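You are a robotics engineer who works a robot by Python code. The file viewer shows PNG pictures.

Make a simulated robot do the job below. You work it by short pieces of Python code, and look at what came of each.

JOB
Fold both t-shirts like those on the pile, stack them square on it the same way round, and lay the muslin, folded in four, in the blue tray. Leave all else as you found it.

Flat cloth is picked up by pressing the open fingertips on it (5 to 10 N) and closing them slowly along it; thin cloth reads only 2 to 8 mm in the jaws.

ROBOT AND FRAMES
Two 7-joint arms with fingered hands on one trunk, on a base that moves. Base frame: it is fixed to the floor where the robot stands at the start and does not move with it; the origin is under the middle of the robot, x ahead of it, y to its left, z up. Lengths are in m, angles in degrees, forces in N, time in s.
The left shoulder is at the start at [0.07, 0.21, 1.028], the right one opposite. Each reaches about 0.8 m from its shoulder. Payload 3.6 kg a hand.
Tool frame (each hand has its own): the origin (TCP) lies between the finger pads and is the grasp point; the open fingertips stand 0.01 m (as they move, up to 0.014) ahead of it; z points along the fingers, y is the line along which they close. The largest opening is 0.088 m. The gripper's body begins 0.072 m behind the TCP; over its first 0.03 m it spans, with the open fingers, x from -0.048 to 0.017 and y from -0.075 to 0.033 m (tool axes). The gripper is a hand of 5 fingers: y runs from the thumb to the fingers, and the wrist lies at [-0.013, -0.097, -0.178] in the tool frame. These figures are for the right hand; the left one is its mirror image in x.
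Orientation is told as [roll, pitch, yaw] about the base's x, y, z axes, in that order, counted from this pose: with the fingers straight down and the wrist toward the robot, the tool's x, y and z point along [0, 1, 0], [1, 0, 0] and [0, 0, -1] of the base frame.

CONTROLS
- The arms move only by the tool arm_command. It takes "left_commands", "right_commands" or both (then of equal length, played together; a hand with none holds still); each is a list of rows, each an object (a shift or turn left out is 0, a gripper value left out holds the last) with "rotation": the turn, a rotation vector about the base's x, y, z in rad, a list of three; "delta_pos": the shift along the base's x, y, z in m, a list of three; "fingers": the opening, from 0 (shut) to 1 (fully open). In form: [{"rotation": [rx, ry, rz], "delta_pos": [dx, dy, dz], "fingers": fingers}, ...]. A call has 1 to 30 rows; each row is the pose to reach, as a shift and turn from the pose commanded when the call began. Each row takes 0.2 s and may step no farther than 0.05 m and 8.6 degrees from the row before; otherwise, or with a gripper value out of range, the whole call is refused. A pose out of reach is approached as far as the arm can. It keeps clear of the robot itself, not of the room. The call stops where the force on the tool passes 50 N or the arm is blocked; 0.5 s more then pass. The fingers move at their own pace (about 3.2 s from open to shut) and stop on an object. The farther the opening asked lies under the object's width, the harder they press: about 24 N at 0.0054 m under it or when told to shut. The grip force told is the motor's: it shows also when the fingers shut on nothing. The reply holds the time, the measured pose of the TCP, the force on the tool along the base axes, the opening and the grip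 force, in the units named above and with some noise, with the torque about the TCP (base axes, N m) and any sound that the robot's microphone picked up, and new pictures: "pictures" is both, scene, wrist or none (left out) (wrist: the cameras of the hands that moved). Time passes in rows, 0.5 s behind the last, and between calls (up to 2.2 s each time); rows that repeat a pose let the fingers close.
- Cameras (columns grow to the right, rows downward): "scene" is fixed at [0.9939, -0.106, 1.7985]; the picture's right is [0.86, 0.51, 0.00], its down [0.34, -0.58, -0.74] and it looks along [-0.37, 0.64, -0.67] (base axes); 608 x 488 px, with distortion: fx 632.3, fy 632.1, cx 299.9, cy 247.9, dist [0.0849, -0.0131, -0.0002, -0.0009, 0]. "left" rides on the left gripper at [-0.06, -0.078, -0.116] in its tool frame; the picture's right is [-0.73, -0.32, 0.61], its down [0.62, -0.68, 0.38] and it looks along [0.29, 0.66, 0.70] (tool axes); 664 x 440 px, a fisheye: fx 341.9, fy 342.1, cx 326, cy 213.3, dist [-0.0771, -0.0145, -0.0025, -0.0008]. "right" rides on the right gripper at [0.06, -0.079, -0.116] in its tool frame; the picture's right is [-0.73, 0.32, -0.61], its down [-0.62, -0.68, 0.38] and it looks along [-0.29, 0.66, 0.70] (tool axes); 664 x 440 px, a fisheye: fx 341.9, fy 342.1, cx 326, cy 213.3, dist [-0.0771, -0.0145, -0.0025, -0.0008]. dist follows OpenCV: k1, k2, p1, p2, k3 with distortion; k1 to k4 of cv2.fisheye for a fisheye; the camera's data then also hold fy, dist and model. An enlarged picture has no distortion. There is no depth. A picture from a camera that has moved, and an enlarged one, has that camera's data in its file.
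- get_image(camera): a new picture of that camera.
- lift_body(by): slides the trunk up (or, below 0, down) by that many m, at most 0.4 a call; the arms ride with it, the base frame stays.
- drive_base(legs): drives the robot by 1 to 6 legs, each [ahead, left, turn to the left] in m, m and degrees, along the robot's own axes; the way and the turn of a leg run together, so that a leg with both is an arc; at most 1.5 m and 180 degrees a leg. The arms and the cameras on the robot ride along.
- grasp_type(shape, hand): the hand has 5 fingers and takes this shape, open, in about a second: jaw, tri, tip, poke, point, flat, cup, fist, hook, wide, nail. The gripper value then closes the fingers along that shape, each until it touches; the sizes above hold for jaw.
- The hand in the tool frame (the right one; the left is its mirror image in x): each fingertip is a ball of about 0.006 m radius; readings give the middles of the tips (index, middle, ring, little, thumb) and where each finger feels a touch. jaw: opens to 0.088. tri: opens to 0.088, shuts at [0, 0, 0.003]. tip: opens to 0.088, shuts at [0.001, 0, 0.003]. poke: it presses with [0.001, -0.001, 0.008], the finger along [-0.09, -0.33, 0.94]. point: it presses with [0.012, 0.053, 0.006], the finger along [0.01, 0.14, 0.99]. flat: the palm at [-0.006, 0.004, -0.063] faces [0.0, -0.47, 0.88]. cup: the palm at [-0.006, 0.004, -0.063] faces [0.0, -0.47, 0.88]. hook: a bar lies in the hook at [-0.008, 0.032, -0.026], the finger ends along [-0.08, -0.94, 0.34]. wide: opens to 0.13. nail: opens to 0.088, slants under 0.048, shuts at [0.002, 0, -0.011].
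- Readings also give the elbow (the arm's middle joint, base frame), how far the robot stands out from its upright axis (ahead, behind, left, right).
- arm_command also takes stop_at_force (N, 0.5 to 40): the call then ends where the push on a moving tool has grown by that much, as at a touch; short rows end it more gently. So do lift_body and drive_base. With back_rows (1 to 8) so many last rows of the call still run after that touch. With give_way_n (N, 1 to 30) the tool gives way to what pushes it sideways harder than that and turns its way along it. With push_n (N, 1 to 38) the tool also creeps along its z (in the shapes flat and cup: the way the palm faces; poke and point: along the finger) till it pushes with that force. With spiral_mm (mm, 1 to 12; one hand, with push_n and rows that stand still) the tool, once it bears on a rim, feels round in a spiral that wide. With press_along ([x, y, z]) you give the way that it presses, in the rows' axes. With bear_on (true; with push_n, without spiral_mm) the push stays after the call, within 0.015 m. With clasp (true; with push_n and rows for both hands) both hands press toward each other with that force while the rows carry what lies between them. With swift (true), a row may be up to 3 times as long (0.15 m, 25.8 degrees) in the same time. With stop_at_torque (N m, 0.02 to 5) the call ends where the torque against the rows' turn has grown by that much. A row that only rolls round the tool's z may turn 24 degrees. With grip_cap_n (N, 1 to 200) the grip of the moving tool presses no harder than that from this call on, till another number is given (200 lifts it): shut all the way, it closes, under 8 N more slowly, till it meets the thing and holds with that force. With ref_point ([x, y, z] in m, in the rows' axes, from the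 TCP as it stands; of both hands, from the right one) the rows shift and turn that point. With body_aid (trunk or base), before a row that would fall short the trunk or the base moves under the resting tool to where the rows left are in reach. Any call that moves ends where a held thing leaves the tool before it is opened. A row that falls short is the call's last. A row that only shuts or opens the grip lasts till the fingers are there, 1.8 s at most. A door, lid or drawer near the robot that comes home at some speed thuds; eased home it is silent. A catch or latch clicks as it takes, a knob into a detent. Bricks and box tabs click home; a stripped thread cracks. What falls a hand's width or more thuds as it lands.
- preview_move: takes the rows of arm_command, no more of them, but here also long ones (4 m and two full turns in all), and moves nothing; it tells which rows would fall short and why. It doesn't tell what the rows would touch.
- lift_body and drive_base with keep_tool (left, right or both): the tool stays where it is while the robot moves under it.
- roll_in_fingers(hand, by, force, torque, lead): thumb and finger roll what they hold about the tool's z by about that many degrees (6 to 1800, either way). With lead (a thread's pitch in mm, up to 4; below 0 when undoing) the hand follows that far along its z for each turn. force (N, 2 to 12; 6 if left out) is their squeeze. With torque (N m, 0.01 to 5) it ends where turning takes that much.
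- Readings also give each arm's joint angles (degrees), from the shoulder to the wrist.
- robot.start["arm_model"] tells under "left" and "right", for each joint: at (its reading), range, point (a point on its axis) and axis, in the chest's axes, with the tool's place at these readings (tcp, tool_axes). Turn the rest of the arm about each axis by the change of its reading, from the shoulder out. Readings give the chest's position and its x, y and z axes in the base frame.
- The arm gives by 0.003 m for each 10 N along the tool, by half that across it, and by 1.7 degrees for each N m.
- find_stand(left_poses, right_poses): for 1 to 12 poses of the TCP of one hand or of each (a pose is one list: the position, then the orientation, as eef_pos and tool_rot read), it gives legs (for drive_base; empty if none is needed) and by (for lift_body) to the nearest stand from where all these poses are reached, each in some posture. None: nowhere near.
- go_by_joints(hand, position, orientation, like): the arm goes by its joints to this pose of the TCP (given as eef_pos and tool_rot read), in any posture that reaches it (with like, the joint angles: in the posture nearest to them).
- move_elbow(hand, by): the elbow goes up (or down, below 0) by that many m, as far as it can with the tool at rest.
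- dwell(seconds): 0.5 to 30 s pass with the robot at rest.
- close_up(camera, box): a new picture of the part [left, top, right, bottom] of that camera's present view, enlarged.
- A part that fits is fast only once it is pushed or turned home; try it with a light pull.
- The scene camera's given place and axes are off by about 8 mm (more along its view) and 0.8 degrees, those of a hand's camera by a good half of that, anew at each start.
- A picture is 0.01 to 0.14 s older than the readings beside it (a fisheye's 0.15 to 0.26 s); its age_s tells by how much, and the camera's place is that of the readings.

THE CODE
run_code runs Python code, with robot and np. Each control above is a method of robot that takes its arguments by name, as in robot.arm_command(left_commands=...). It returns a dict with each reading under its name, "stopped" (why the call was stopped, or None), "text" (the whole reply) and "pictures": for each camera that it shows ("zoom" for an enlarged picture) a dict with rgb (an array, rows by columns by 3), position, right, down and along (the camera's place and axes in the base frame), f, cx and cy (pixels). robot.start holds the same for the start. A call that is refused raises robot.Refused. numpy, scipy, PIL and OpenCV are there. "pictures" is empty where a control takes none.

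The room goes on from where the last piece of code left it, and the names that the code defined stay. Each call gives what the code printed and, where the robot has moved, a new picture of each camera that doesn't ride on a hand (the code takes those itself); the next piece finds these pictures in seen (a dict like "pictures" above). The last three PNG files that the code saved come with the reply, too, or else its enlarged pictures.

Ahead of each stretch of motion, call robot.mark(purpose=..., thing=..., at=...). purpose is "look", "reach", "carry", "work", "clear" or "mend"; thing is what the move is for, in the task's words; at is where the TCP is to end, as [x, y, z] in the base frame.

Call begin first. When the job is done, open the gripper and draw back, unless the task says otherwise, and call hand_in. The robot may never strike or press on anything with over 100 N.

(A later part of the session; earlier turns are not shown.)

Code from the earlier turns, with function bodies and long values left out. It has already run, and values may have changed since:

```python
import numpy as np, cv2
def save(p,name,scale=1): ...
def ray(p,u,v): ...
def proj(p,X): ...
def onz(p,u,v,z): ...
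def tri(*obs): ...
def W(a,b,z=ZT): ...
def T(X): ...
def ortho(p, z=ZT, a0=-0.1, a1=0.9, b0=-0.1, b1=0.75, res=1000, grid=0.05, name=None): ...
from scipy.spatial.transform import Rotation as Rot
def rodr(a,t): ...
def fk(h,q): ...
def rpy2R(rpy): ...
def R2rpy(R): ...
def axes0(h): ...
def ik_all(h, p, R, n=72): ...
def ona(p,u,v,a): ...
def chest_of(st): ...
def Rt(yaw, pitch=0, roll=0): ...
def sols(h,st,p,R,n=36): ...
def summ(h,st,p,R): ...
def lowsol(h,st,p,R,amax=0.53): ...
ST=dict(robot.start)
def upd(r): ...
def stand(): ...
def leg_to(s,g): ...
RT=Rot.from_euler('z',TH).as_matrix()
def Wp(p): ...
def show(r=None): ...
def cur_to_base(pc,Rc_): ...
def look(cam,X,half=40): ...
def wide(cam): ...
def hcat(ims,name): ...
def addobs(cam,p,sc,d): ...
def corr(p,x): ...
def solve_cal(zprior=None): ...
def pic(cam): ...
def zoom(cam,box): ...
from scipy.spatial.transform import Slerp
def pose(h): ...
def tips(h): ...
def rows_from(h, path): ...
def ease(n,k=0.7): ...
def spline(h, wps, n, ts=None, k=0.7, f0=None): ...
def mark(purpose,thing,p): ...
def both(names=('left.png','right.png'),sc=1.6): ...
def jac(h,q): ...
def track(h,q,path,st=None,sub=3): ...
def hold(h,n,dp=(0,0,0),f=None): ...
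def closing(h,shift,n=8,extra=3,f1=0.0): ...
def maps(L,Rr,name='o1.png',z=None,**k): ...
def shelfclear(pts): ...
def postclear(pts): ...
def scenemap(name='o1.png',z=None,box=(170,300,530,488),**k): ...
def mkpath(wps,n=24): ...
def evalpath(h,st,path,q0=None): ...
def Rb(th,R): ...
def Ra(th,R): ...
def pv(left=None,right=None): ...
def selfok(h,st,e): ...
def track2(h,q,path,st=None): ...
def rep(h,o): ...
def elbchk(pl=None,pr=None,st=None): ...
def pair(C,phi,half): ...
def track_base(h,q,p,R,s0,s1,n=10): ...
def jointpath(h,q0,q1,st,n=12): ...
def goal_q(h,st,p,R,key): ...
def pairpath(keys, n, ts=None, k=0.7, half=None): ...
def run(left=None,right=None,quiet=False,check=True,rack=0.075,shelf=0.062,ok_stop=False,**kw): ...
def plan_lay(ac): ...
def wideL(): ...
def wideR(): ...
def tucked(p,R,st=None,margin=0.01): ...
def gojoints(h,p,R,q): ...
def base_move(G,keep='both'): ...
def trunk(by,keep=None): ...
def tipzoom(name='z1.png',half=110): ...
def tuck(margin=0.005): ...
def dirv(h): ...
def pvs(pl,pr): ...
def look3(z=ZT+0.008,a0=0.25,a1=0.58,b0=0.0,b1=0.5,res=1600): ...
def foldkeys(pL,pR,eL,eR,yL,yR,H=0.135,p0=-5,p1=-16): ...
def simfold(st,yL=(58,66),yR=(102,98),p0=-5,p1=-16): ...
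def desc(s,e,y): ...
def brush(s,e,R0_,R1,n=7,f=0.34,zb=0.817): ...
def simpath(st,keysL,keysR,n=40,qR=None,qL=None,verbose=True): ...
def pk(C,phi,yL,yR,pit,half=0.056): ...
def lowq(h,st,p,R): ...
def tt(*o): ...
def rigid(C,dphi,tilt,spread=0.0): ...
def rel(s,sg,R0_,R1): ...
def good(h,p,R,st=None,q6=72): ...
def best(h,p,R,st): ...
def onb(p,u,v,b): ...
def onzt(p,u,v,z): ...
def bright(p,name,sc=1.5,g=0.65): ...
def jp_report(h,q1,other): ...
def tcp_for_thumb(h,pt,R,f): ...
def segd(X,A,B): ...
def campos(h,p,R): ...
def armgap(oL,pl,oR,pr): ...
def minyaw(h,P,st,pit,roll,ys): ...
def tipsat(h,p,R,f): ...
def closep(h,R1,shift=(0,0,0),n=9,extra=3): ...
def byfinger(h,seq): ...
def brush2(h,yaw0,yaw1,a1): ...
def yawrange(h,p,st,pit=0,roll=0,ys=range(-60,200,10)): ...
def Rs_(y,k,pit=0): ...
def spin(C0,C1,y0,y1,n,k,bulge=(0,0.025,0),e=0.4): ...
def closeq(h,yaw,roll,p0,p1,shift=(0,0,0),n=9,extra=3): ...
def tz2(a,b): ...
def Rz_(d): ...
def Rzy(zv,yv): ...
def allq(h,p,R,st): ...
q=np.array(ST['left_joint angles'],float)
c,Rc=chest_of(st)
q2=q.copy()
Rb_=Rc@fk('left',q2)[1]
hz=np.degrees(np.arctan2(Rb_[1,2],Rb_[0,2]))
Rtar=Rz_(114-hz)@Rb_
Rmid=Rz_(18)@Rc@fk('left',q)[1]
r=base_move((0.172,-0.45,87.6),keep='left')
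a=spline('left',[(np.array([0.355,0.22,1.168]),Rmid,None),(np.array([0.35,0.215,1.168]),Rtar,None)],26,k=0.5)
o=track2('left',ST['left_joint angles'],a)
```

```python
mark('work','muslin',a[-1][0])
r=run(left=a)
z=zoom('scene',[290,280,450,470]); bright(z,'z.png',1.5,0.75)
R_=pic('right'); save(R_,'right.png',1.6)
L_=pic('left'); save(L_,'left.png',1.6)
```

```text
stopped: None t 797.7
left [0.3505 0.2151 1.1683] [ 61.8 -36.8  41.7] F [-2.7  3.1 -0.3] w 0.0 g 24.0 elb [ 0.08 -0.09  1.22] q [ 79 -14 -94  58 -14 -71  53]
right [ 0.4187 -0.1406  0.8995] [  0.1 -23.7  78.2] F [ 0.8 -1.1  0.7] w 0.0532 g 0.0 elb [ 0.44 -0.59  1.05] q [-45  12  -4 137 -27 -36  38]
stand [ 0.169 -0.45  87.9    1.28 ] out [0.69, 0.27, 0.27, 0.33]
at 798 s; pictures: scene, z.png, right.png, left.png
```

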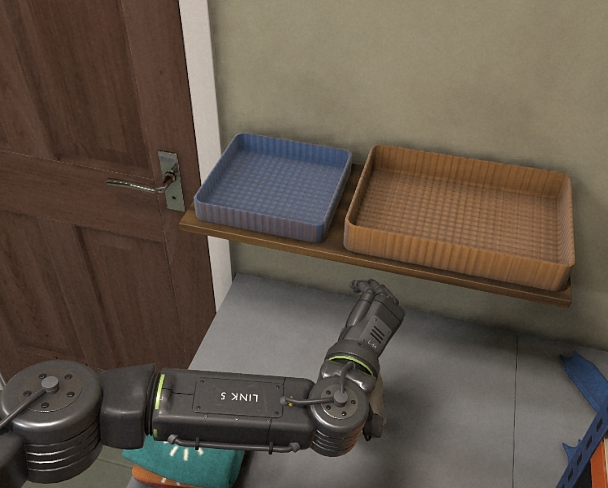

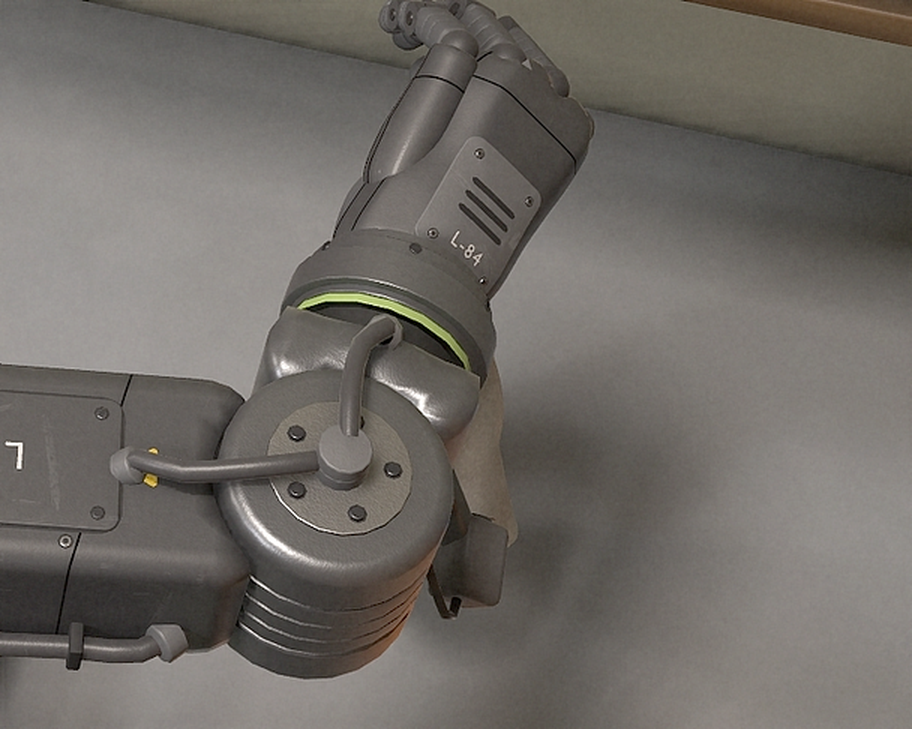

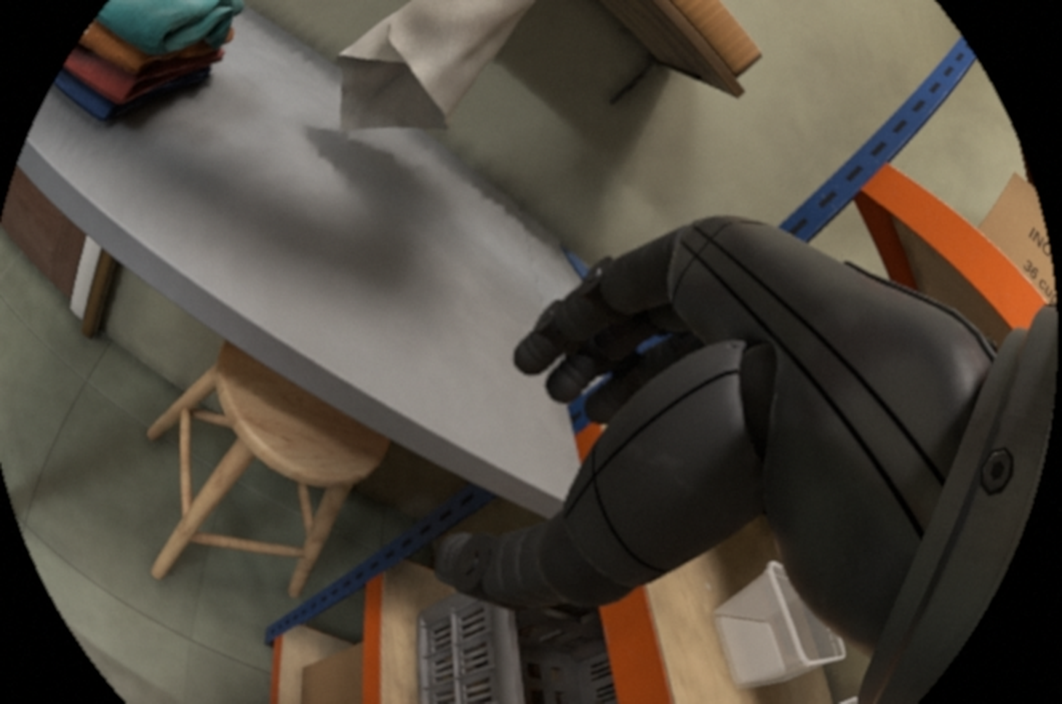

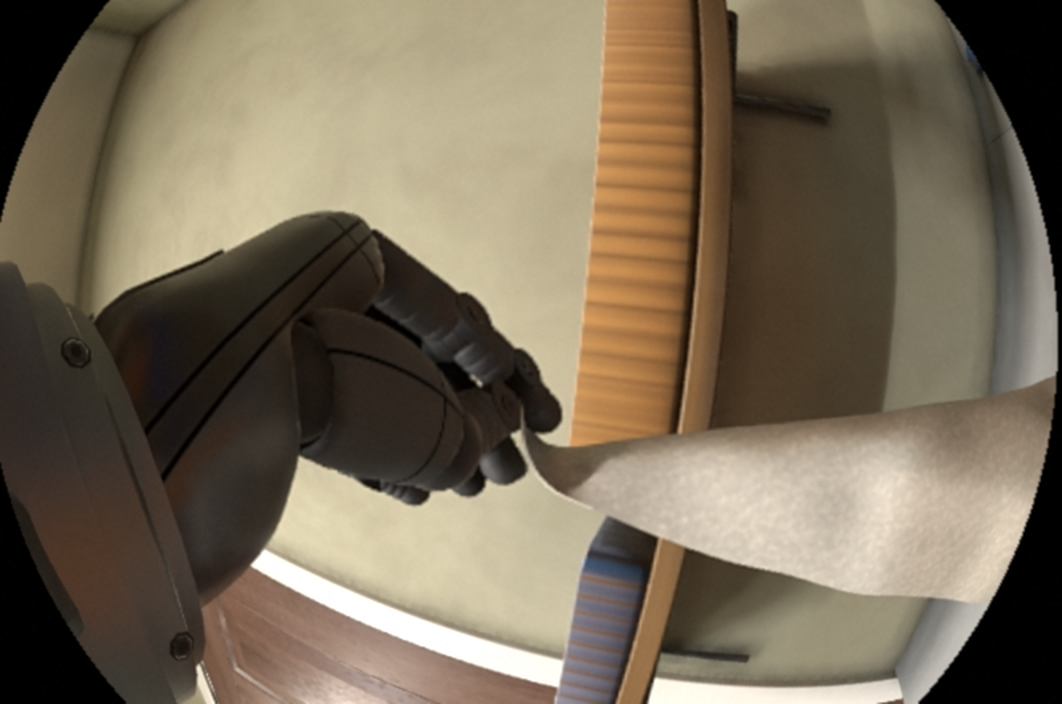

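```python
zr=zoom('right',[190,0,340,100]); bright(zr,'z2.png',1.5,0.7)
print(np.round(tips('left'),3))
```

```text
[[0.355 0.219 1.165]
 [0.342 0.21  1.172]
 [0.334 0.214 1.184]
 [0.329 0.207 1.198]
 [0.358 0.217 1.176]]
at 798 s; pictures: z2.png
```

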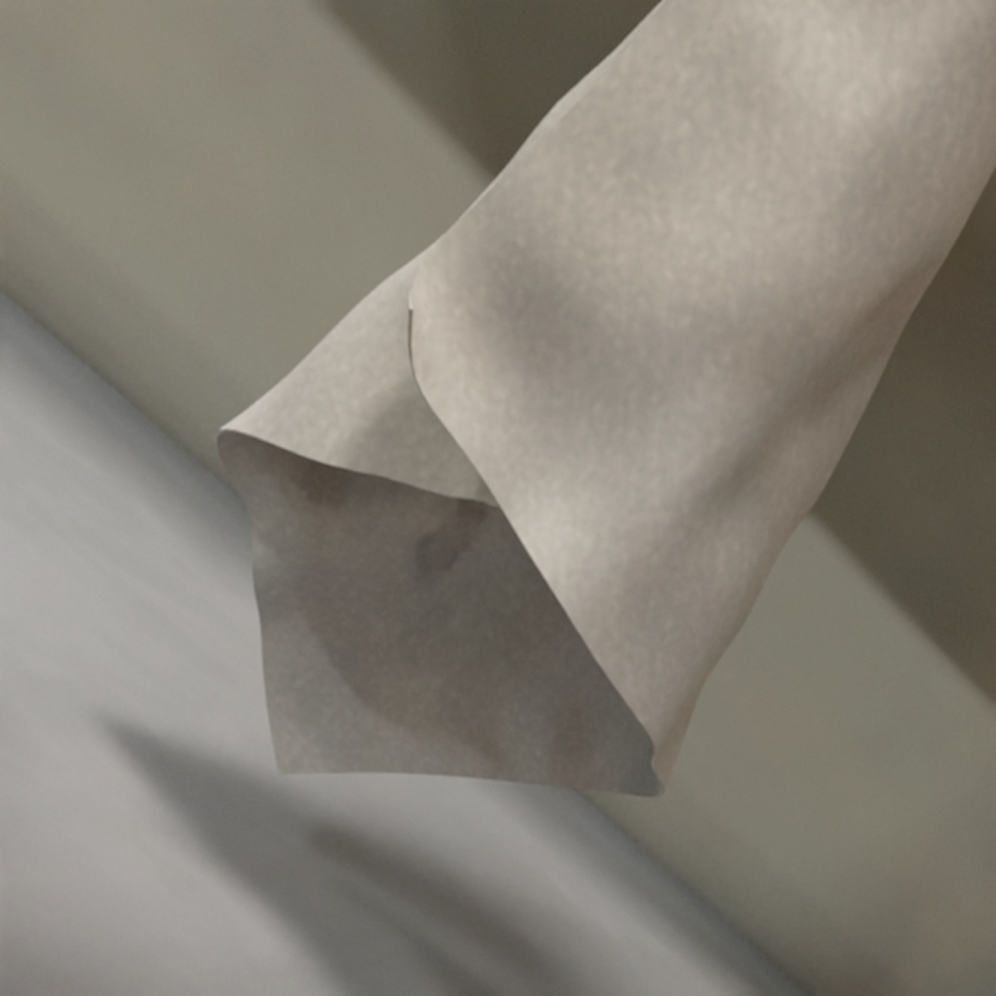

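```python
def rayT(p,u,v):
    o,d=ray(p,u,v); return T(o),RT.T@d
def onsphere(p,u,v,A,r):
    o,d=rayT(p,u,v); d=d/np.linalg.norm(d); bq=d@(o-A); disc=bq*bq-((o-A)@(o-A)-r*r)
    return [np.round(o+d*t,3) for t in (-bq-np.sqrt(max(disc,0)),-bq+np.sqrt(max(disc,0)))]
A=np.array([0.352,0.215,1.168]); o_,d_=rayT(zr,410/1.5,305/1.5); print([np.round(o_+d_*(bb-o_[1])/d_[1],3) for bb in (0.16,0.18,0.20)])
st=stand()
q2=q.copy(); q2[6]+=5; Rb_=Rc@fk('left',q2)[1]; Rtar=Rz_(47)@Rb_
a=spline('left',[(np.array([0.345,0.215,1.168]),Rtar,None)],16,k=0.6); o=track2('left',ST['left_joint angles'],a); rep('left',o)
RB=Rzy((0.15,0.93,-0.33),(0.82,0.08,0.56))
for P1 in ((0.37,0.03,0.945),):
    b=spline('right',[(np.array(P1),RB,0.6)],16); oR=track2('right',ST['right_joint angles'],b); rep('right',oR); print([np.round(x[0]).astype(int).tolist() for x in oR[::3]]); print(armgap(o,a,oR,b)); print(pvs(a,b))
```

```text
[array([0.305, 0.16 , 0.928]), array([0.303, 0.18 , 0.926]), array([0.301, 0.2  , 0.924])]
  left shelf 0.264 rack 0.259 q6 -79 q4 52..56 flags [] end [ 72 -18 -82  52 -25 -79  96] [ 0.1  -0.11  1.2 ]
  right shelf 0.462 rack 0.193 q6 -66 q4 99..137 flags [(6, 'J15')] end [ -7   7 -29  99 -92 -66 142] [ 0.41 -0.4   0.97]
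[[-46, 11, -3, 137, -27, -34, 39], [-43, 2, -2, 133, -32, -26, 43], [-36, -1, -6, 126, -63, -25, 80], [-26, 4, -15, 116, -87, -40, 116], [-15, 6, -24, 106, -92, -56, 134], [-7, 7, -29, 99, -92, -66, 142]]
[0.239 0.207 0.24  0.293]
every row is in reach
at 798 s; pictures: scene
```

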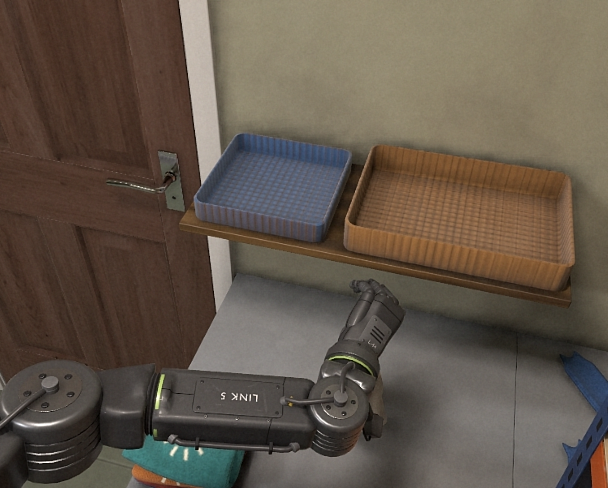

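```python
Rtar=Rz_(44)@Rb_
a=spline('left',[(np.array([0.345,0.215,1.168]),Rtar,None)],12,k=0.6)
mark('work','muslin',a[-1][0])
r=run(left=a)
zr=zoom('right',[190,0,340,100]); bright(zr,'z2.png',1.5,0.7)
z=zoom('scene',[290,280,450,470]); bright(z,'z.png',1.5,0.75)
L_=pic('left'); save(L_,'left.png',1.6)
```

```text
stopped: None t 801.8
left [0.3432 0.2144 1.1687] [ -8.2 -56.2 102.3] F [-2.   3.4 -2.1] w 0.0 g 23.9 elb [ 0.08 -0.1   1.19] q [ 71 -13 -81  58 -26 -78  94]
right [ 0.4186 -0.1406  0.8995] [  0.1 -23.7  78.2] F [ 1.  -1.3  0.7] w 0.0532 g 0.0 elb [ 0.44 -0.59  1.05] q [-45  12  -4 137 -27 -36  38]
stand [ 0.169 -0.45  87.9    1.28 ] out [0.69, 0.27, 0.27, 0.33]
at 802 s; pictures: scene, z2.png, z.png, left.png
```

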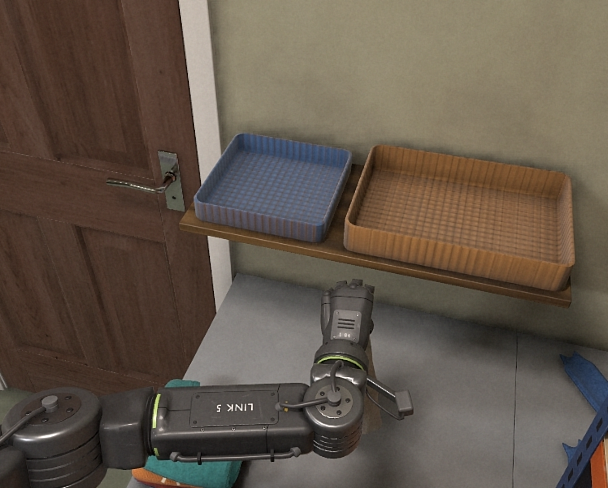

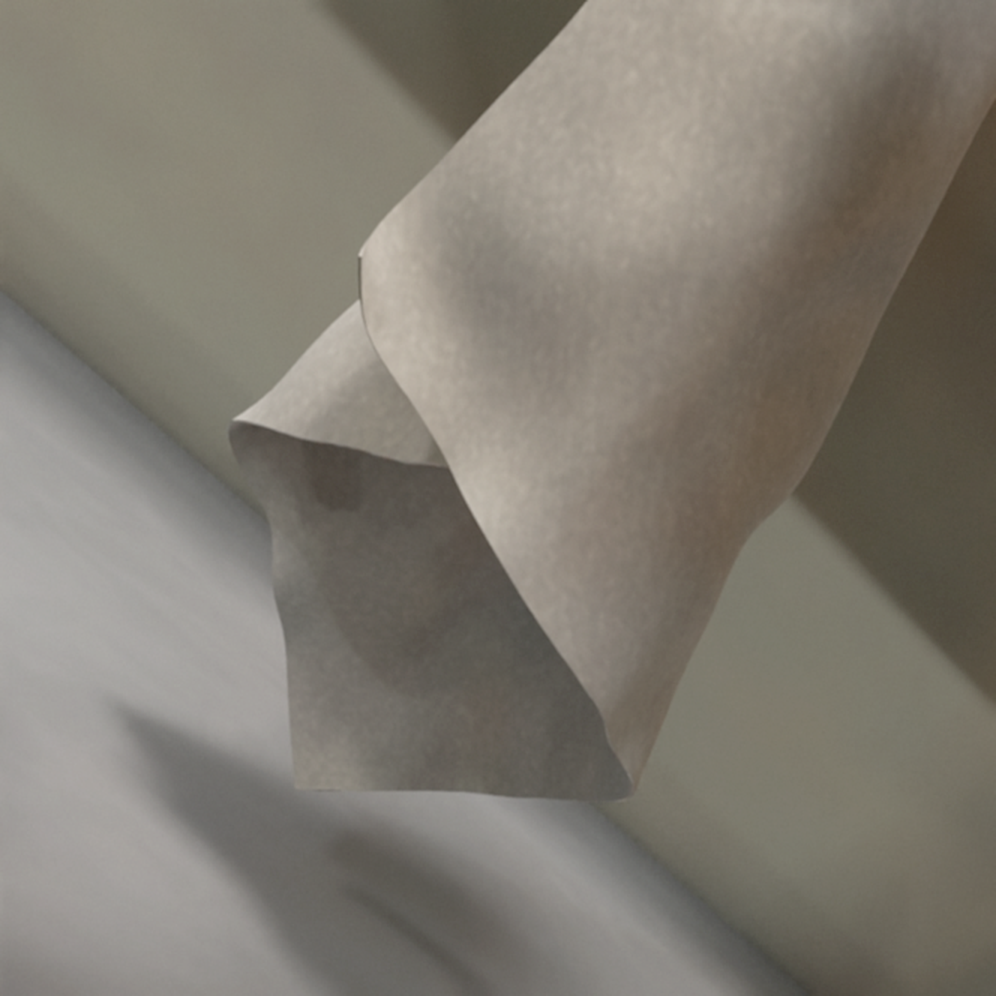

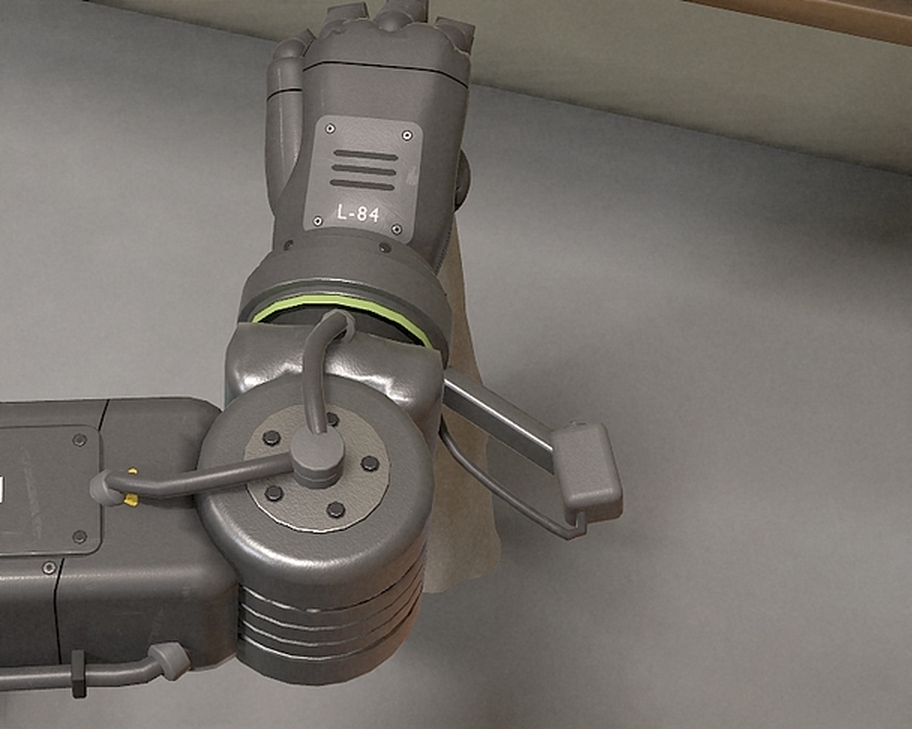

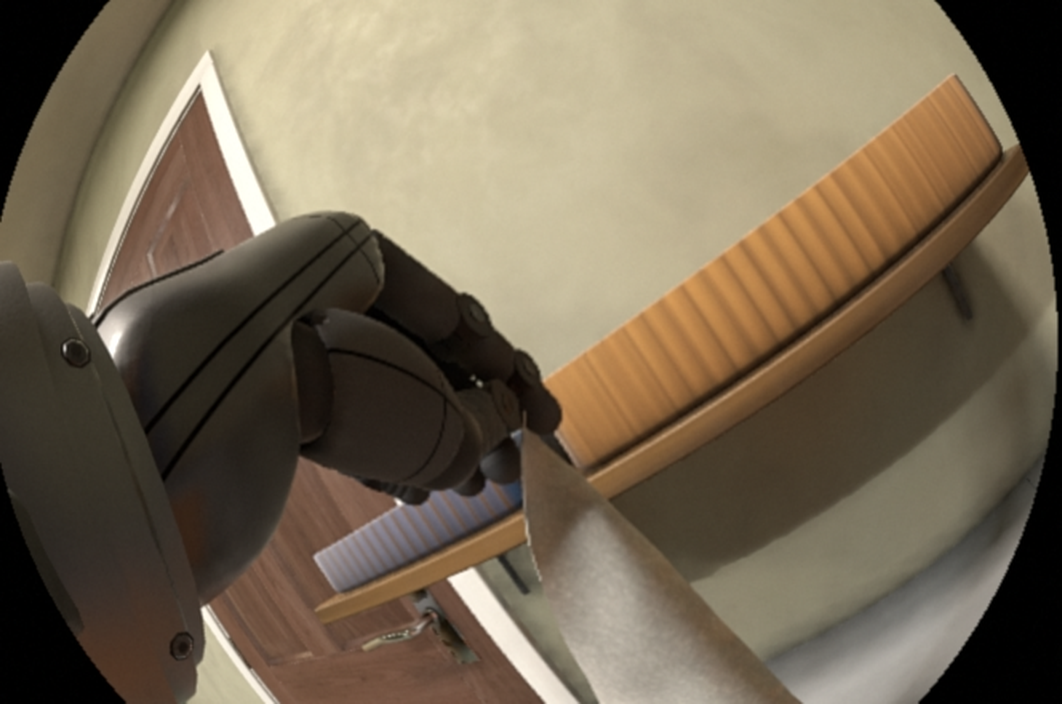

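```python
o_,d_=rayT(zr,360/1.5,255/1.5); print([np.round(o_+d_*(bb-o_[1])/d_[1],3) for bb in (0.16,0.18,0.20)]); print(np.round(tips('left'),3))
st=stand(); nrm=np.array([0.0,-0.9,0.43])
def pilegap(X): 
    lo=np.array([0.0,0.05,0.7]); hi=np.array([0.19,0.24,0.875]); return np.linalg.norm(X-np.clip(X,lo,hi))
import itertools
for B in ((0.315,0.17,0.93),(0.40,0.17,0.93),(0.315,0.17,1.03),(0.40,0.17,1.03),(0.40,0.17,1.10)):
    res=[]
    for hz,el,ro in itertools.product((40,55,70,85),(-30,-10,10,30),(30,50,70,90)):
        zv=np.array([np.cos(np.radians(hz))*np.cos(np.radians(el)),np.sin(np.radians(hz))*np.cos(np.radians(el)),np.sin(np.radians(el))])
        rt=np.array([np.sin(np.radians(hz)),-np.cos(np.radians(hz)),0]); upv=np.cross(rt,zv)
        yv=rt*np.sin(np.radians(ro))+upv*np.cos(np.radians(ro)); sc=yv@nrm
        if sc<0.5: continue
        R=Rzy(zv,yv); w=np.array(B)+R@np.array([-0.013,-0.097,-0.178]); cm=campos('right',np.array(B),R)
        if pilegap(w)<0.06 or pilegap(cm)<0.035 or w[2]<0.84: continue
        so=[x for x in sols('right',st,np.array(B),R,36) if abs(x[1][5])<76 and x[3]>3 and selfok('right',st,x[2])]
        if so: res.append((round(sc,2),hz,el,ro,int(min(abs(x[1][5]) for x in so))))
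    print(B,sorted(res,reverse=True)[:6])
```

```text
[array([0.294, 0.16 , 0.929]), array([0.292, 0.18 , 0.926]), array([0.289, 0.2  , 0.924])]
[[0.349 0.219 1.17 ]
 [0.336 0.208 1.165]
 [0.321 0.211 1.166]
 [0.308 0.203 1.172]
 [0.342 0.217 1.18 ]]
(0.315, 0.17, 0.93) []
(0.4, 0.17, 0.93) []
(0.315, 0.17, 1.03) [(np.float64(0.54), 85, 10, 30, 69)]
(0.4, 0.17, 1.03) [(np.float64(0.65), 70, 10, 30, 71), (np.float64(0.6), 70, 10, 50, 75), (np.float64(0.54), 85, 10, 30, 59), (np.float64(0.51), 55, -10, 30, 75)]
(0.4, 0.17, 1.1) [(np.float64(0.65), 70, 10, 30, 62), (np.float64(0.6), 70, 10, 50, 67), (np.float64(0.59), 85, 30, 50, 70), (np.float64(0.54), 85, 10, 30, 46), (np.float64(0.51), 55, -10, 30, 72)]
at 802 s; pictures: none, as the robot has not moved
```

```python
def Rh(hz,el,ro):
    zv=np.array([np.cos(np.radians(hz))*np.cos(np.radians(el)),np.sin(np.radians(hz))*np.cos(np.radians(el)),np.sin(np.radians(el))])
    rt=np.array([np.sin(np.radians(hz)),-np.cos(np.radians(hz)),0]); upv=np.cross(rt,zv)
    return Rzy(zv,rt*np.sin(np.radians(ro))+upv*np.cos(np.radians(ro)))
for B in ((0.305,0.175,0.93),(0.32,0.19,1.01),(0.34,0.20,1.07)):
    print(B)
    for el in (-20,0,15):
        row=[]
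        for ro in (30,50,70,90):
            m=None
            for hz in range(110,35,-5):
                R=Rh(hz,el,ro); w=np.array(B)+R@np.array([-0.013,-0.097,-0.178]); cm=campos('right',np.array(B),R)
                if pilegap(w)<0.06 or pilegap(cm)<0.035 or w[2]<0.84: continue
                so=[x for x in sols('right',st,np.array(B),R,36) if abs(x[1][5])<77 and x[3]>3 and selfok('right',st,x[2])]
                if so: m=hz
            row.append((ro,m))
        print('  el',el,row)
for P1 in ((0.36,0.235,1.25),(0.38,0.24,1.30)):
    o=track2('left',ST['left_joint angles'],spline('left',[(np.array(P1),None,None)],8)); rep('left',o)
```

```text
(0.305, 0.175, 0.93)
  el -20 [(30, 75), (50, 80), (70, 85), (90, 85)]
  el 0 [(30, None), (50, 90), (70, 90), (90, 85)]
  el 15 [(30, None), (50, None), (70, 105), (90, 95)]
(0.32, 0.19, 1.01)
  el -20 [(30, 65), (50, 75), (70, 80), (90, 90)]
  el 0 [(30, 75), (50, 80), (70, 80), (90, 80)]
  el 15 [(30, 100), (50, 90), (70, 90), (90, 85)]
(0.34, 0.2, 1.07)
  el -20 [(30, 60), (50, 70), (70, 75), (90, 90)]
  el 0 [(30, 65), (50, 70), (70, 75), (90, 80)]
  el 15 [(30, 75), (50, 80), (70, 80), (90, 80)]
  left shelf 0.259 rack 0.258 q6 -77 q4 46..56 flags [] end [ 81 -21 -75  46 -20 -73  89] [ 0.11 -0.11  1.24]
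  left shelf 0.262 rack 0.249 q6 -77 q4 42..56 flags [(5, 'X'), (6, 'X'), (7, 'X')] end [ 94 -23 -89  42   0 -72  93] [ 0.12 -0.11  1.3 ]
at 802 s; pictures: none, as the robot has not moved
```

```python
RB=Rh(82,-6,55)
a=spline('left',[(np.array([0.358,0.232,1.25]),None,None)],22)
b=spline('right',[(np.array([0.37,-0.03,0.975]),Slerp([0,1],Rot.from_matrix([pose('right')[1],RB]))(0.6).as_matrix(),0.65),(np.array([0.312,0.095,1.01]),RB,0.65)],22)
oL=track2('left',ST['left_joint angles'],a); oR=track2('right',ST['right_joint angles'],b); rep('left',oL); rep('right',oR); print(armgap(oL,a,oR,b)); print(min(pilegap(x[1][5]) for x in oR),[np.round(x[0]).astype(int).tolist() for x in oR[::4]])
mark('reach','muslin',np.array([0.315,0.19,1.01]))
r=run(left=a,right=b)
R1_=pic('right'); save(R1_,'right.png',1.6)
z=zoom('scene',[270,280,430,470]); bright(z,'z.png',1.5,0.75)
```

```text
left shelf 0.261 rack 0.260 q6 -78 q4 49..57 flags [] end [ 80 -20 -75  49 -20 -74  88] [ 0.1  -0.1   1.24]
  right shelf 0.387 rack 0.191 q6 -75 q4 86..137 flags [(7, 'J18')] end [ 10   3 -39  86 -97 -75 149] [ 0.38 -0.32  0.98]
[0.262 0.22  0.252 0.335]
0.1565216908074884 [[-46, 12, -3, 137, -26, -35, 39], [-44, 2, -2, 136, -31, -26, 43], [-38, -4, -6, 131, -64, -21, 80], [-23, 5, -20, 119, -92, -42, 121], [-5, 6, -31, 103, -96, -61, 137], [8, 4, -39, 89, -96, -74, 148]]
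  right shelf 0.387 rack 0.191 q6 -75 q4 86..137 flags [(7, 'J18')] end [ 10   3 -39  86 -97 -75 149] [ 0.38 -0.32  0.98]
Traceback (most recent call last):
  File "code353", line 7, in <module>
    r=run(left=a,right=b)
  File "code62", line 13, in run
    rep(h,o); raise RuntimeError('clearance gate: '+h)
              ^^^^^^^^^^^^^^^^^^^^^^^^^^^^^^^^^^^^^^^^
RuntimeError: clearance gate: right
at 802 s; pictures: none, as the robot has not moved
```

```python
r=run(left=a,right=b,allow_flags=True)
R1_=pic('right'); save(R1_,'right.png',1.6)
z=zoom('scene',[270,280,430,470]); bright(z,'z.png',1.5,0.75)
```

```text
stopped: None t 807.0
left [0.3579 0.232  1.2499] [ -8.2 -56.1 102.3] F [-2.1  2.9 -2.2] w 0.0 g 24.4 elb [ 0.1  -0.1   1.25] q [ 84 -18 -82  51 -14 -76  91]
right [0.3112 0.0951 1.01  ] [ 82.7 -34.8  -3.8] F [ 0.8 -3.4  1.7] w 0.057 g 0.1 elb [ 0.37 -0.33  0.98] q [   8   -1  -35   86 -101  -71  150]
stand [ 0.169 -0.45  87.9    1.28 ] out [0.71, 0.27, 0.28, 0.27]
at 807 s; pictures: scene, right.png, z.png
```

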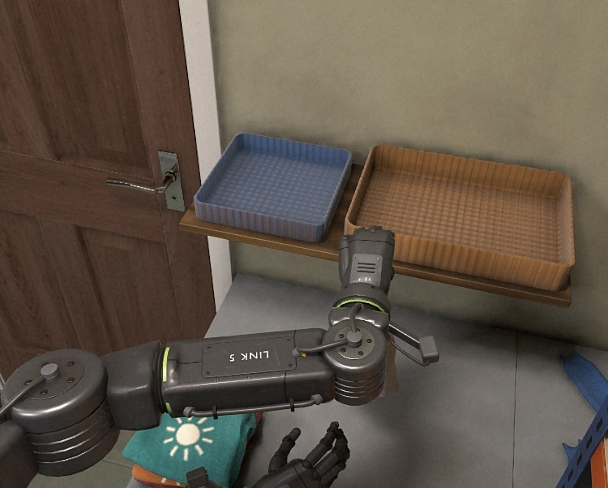

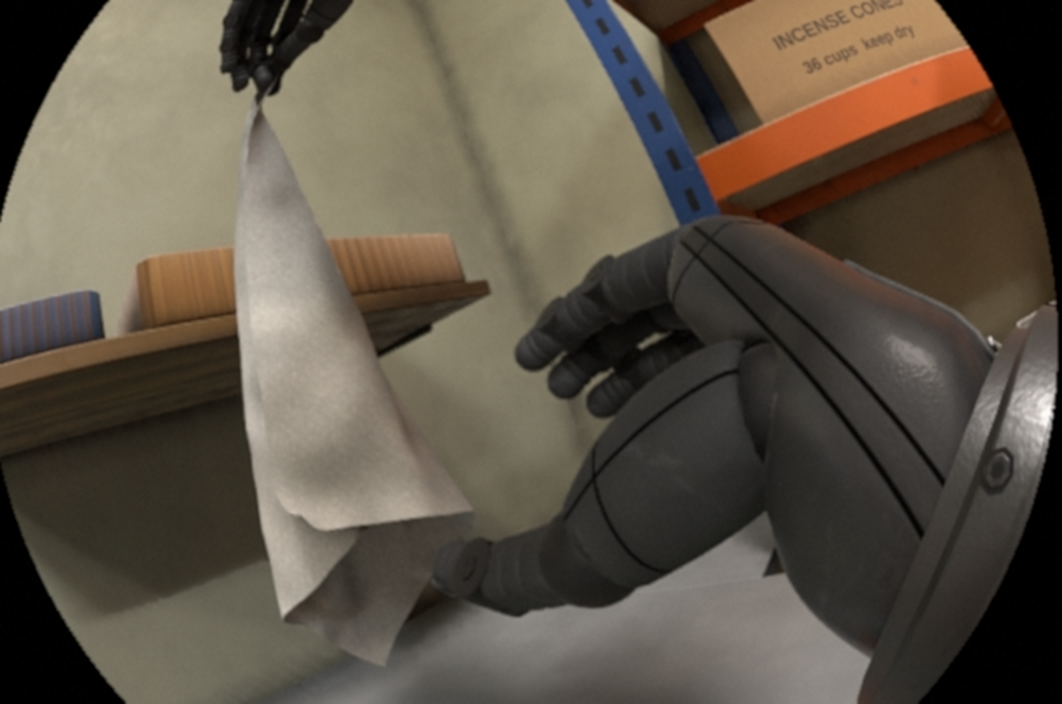

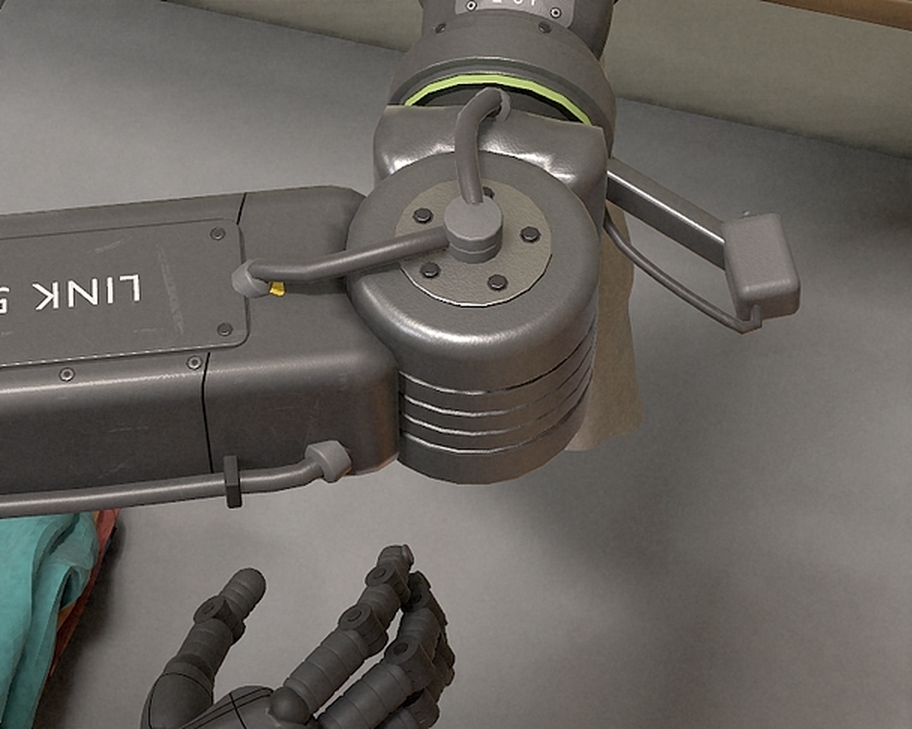

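```python
zr1=zoom('right',[150,265,250,365]); bright(zr1,'z2.png',1.5,0.85)
zr1b=zoom('right',[150,265,250,365]); bright(zr1b,'z3.png',1.5,0.85)
```

```text
at 807 s; pictures: z2.png, z3.png
```

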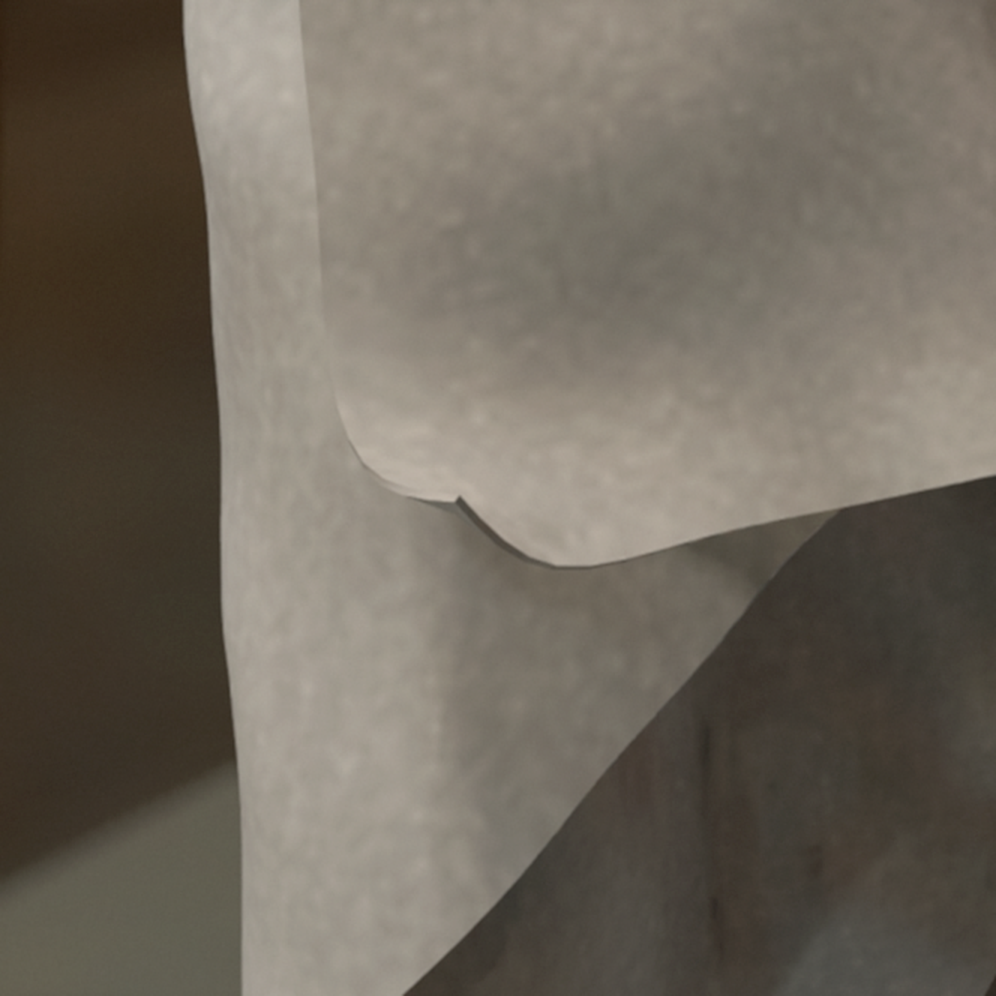

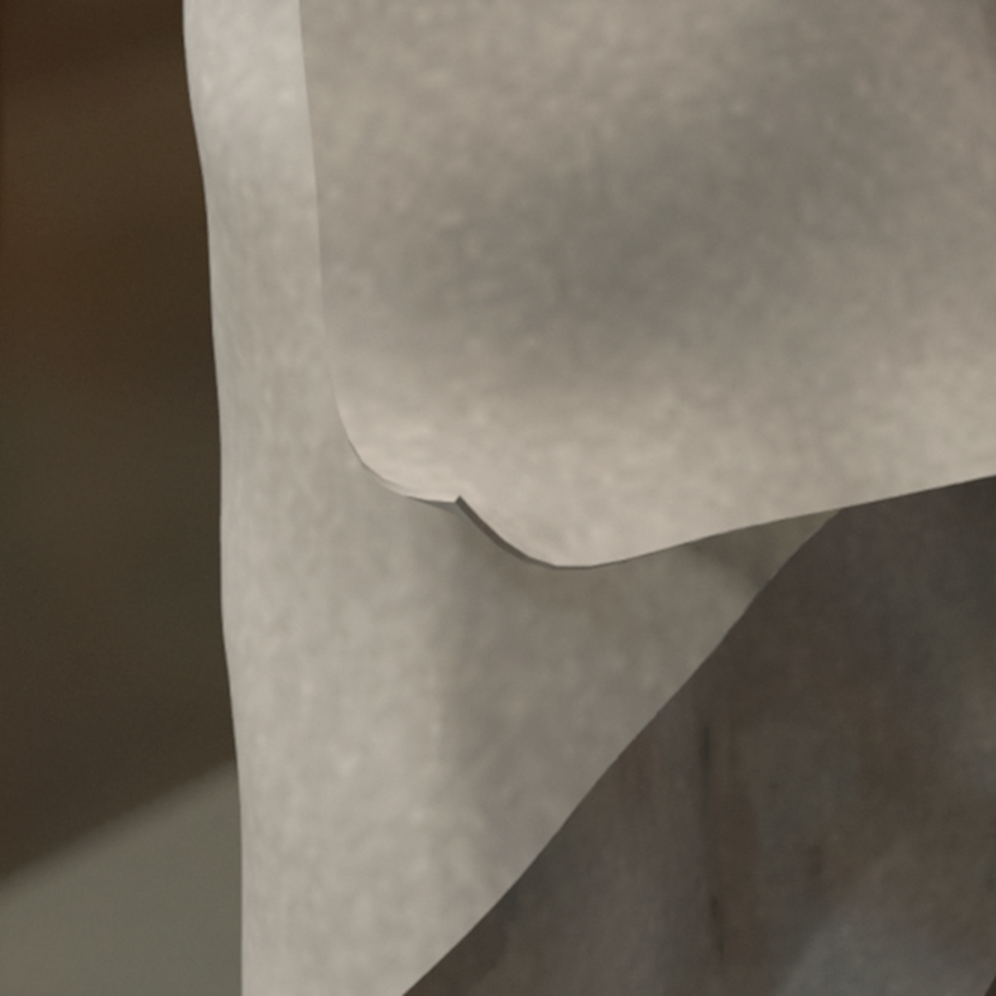

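```python
def tri2(r1,r2):
    (o1,d1),(o2,d2)=r1,r2; d1=d1/np.linalg.norm(d1); d2=d2/np.linalg.norm(d2)
    t=np.linalg.lstsq(np.c_[d1,-d2],o2-o1,rcond=None)[0]; X1=o1+d1*t[0]; X2=o2+d2*t[1]; return np.round((X1+X2)/2,4),round(float(np.linalg.norm(X1-X2)),4)
sh=np.array([0.3579,0.232,1.2499])-np.array([0.3432,0.2144,1.1687])
def old(u,v): o,d=rayT(zr,u/1.5,v/1.5); return o+sh,d
print('tip',tri2(old(360,255),rayT(zr1,460/1.5,497/1.5)))
print('BC bend',tri2(old(370,340),rayT(zr1,570/1.5,567/1.5)))
print('AB bend',tri2(old(395,205),rayT(zr1,338/1.5,405/1.5)))
print('Lfold',tri2(old(231,428),rayT(R1_,285/1.6,619/1.6)),'Rfold',tri2(old(634,790),rayT(R1_,473/1.6,512/1.6)),'C',tri2(old(296,788),rayT(R1_,385/1.6,665/1.6)))
print(np.round(tips('right'),3))
```

```text
tip (array([0.3038, 0.2199, 1.0042]), 0.0018)
BC bend (array([0.3128, 0.2235, 0.9933]), 0.0012)
AB bend (array([0.3027, 0.2348, 1.0149]), 0.0013)
Lfold (array([0.2933, 0.2804, 0.9475]), 0.0025) Rfold (array([0.4097, 0.2283, 0.962 ]), 0.0057) C (array([0.3486, 0.3021, 0.8804]), 0.0007)
[[0.337 0.098 1.033]
 [0.345 0.095 1.022]
 [0.352 0.09  1.012]
 [0.36  0.076 1.003]
 [0.283 0.099 0.991]]
at 807 s; pictures: none, as the robot has not moved
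```

```python
RB=Rh(83,-6,74); PB=np.array([0.333,0.238,1.003])
b=spline('right',[(np.array([0.326,0.17,1.006]),RB,1.0),(PB,RB,1.0)],14,ts=[0.55,1])
oR=track2('right',ST['right_joint angles'],b); rep('right',oR); print(np.round(tipsat('right',PB,RB,1.0),3),min(pilegap(x[1][5]) for x in oR),pilegap(campos('right',PB,RB)))
r=run(right=b,allow_flags=True)
R2_=pic('right'); save(R2_,'right.png',1.6)
z=zoom('scene',[270,280,430,470]); bright(z,'z.png',1.5,0.75)
```

```text
right shelf 0.249 rack 0.235 q6 -75 q4 48..86 flags [(12, 'J178')] end [ 33 -12 -19  48  82  63  -6] [ 0.32 -0.2   1.05]
[[0.38  0.236 1.021]
 [0.384 0.235 1.008]
 [0.387 0.231 0.995]
 [0.285 0.243 0.989]] 0.11257222497234194 0.17980626815273765
stopped: None t 810.5
left [0.3583 0.2321 1.2499] [ -8.2 -56.2 102.3] F [-2.4  2.6 -1.8] w 0.0 g 24.3 elb [ 0.1  -0.1   1.25] q [ 84 -18 -82  51 -14 -76  91]
right [0.3343 0.2366 1.0033] [ 83.3 -16.1  -5.4] F [ 1.2 -2.9  1.1] w 0.0874 g 0.0 elb [ 0.33 -0.2   1.05] q [ 34 -10 -24  48 -93 -66 172]
stand [ 0.169 -0.45  87.9    1.28 ] out [0.71, 0.27, 0.28, 0.27]
at 811 s; pictures: scene, right.png, z.png
```

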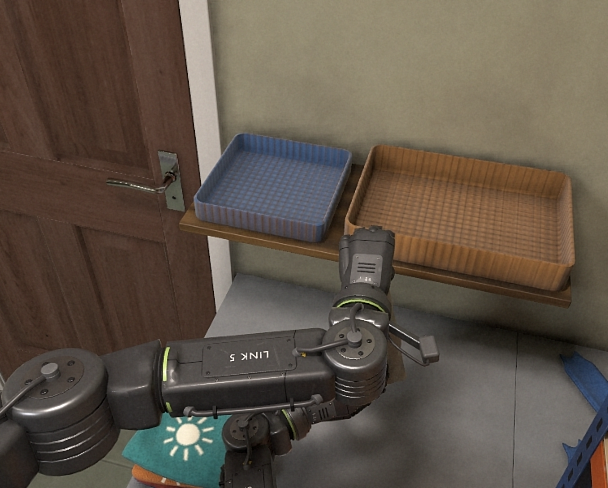

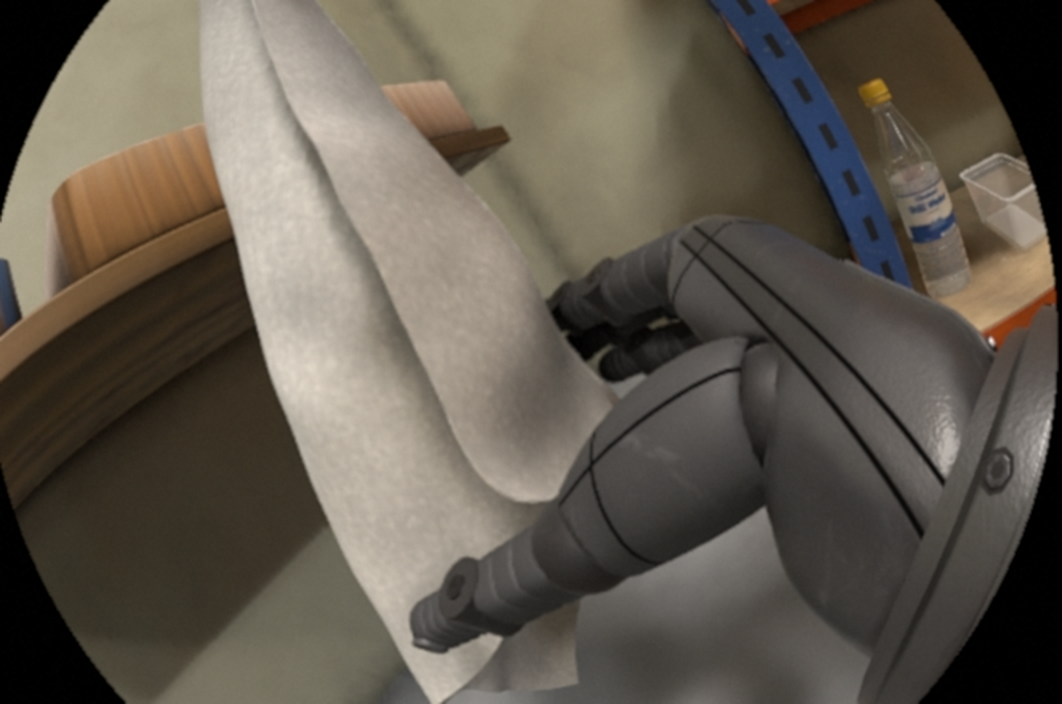

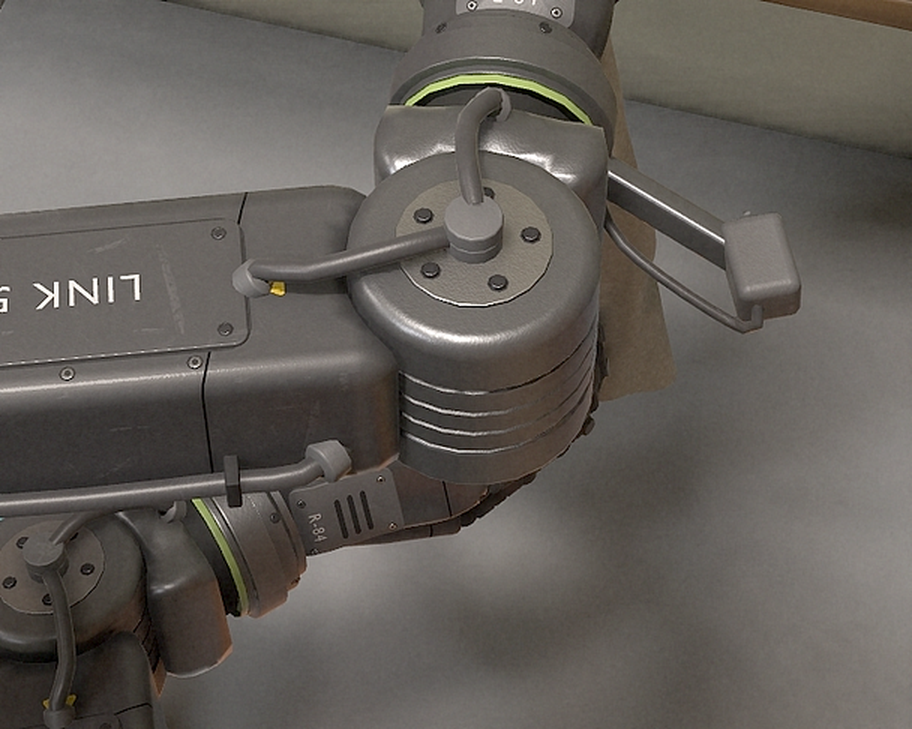

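```python
p,R=pose('right'); Ap=np.array([0.356,0.234,1.25])
print('AB bend dist before',np.linalg.norm(np.array([0.3027,0.2348,1.0149])-Ap))
for u,v in ((455,435),(470,468),(500,493),(545,502)):
    o,d=rayT(R2_,u/1.6,v/1.6); d/=np.linalg.norm(d)
    print((u,v),[(np.round(o+d*t,3).tolist(),np.round(R.T@(o+d*t-p),3).tolist(),round(float(np.linalg.norm(o+d*t-Ap)),3)) for t in (0.13,0.15,0.17)])
print(np.round(tips('right'),3))
L_=pic('left'); save(L_,'left.png',1.6)
zz=zoom('right',[250,170,410,330]); bright(zz,'z2.png',1.5,0.8)
```

```text
AB bend dist before 0.24106750092038545
(455, 435) [([0.32, 0.235, 1.019], [0.019, -0.009, -0.005], 0.233), ([0.333, 0.249, 1.014], [0.013, 0.001, 0.011], 0.237), ([0.346, 0.264, 1.009], [0.007, 0.01, 0.027], 0.243)]
(470, 468) [([0.317, 0.234, 1.011], [0.012, -0.014, -0.006], 0.242), ([0.33, 0.248, 1.005], [0.005, -0.005, 0.011], 0.247), ([0.342, 0.263, 0.999], [-0.003, 0.004, 0.027], 0.253)]
(500, 493) [([0.317, 0.23, 1.003], [0.003, -0.016, -0.008], 0.25), ([0.329, 0.244, 0.995], [-0.005, -0.008, 0.008], 0.256), ([0.342, 0.258, 0.988], [-0.014, 0.001, 0.024], 0.264)]
(545, 502) [([0.32, 0.223, 0.995], [-0.006, -0.015, -0.014], 0.257), ([0.333, 0.235, 0.987], [-0.015, -0.006, 0.001], 0.264), ([0.346, 0.248, 0.978], [-0.025, 0.003, 0.016], 0.272)]
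[[0.38  0.235 1.021]
 [0.385 0.234 1.008]
 [0.39  0.23  0.996]
 [0.388 0.211 0.982]
 [0.286 0.243 0.989]]
at 812 s; pictures: left.png, z2.png
```

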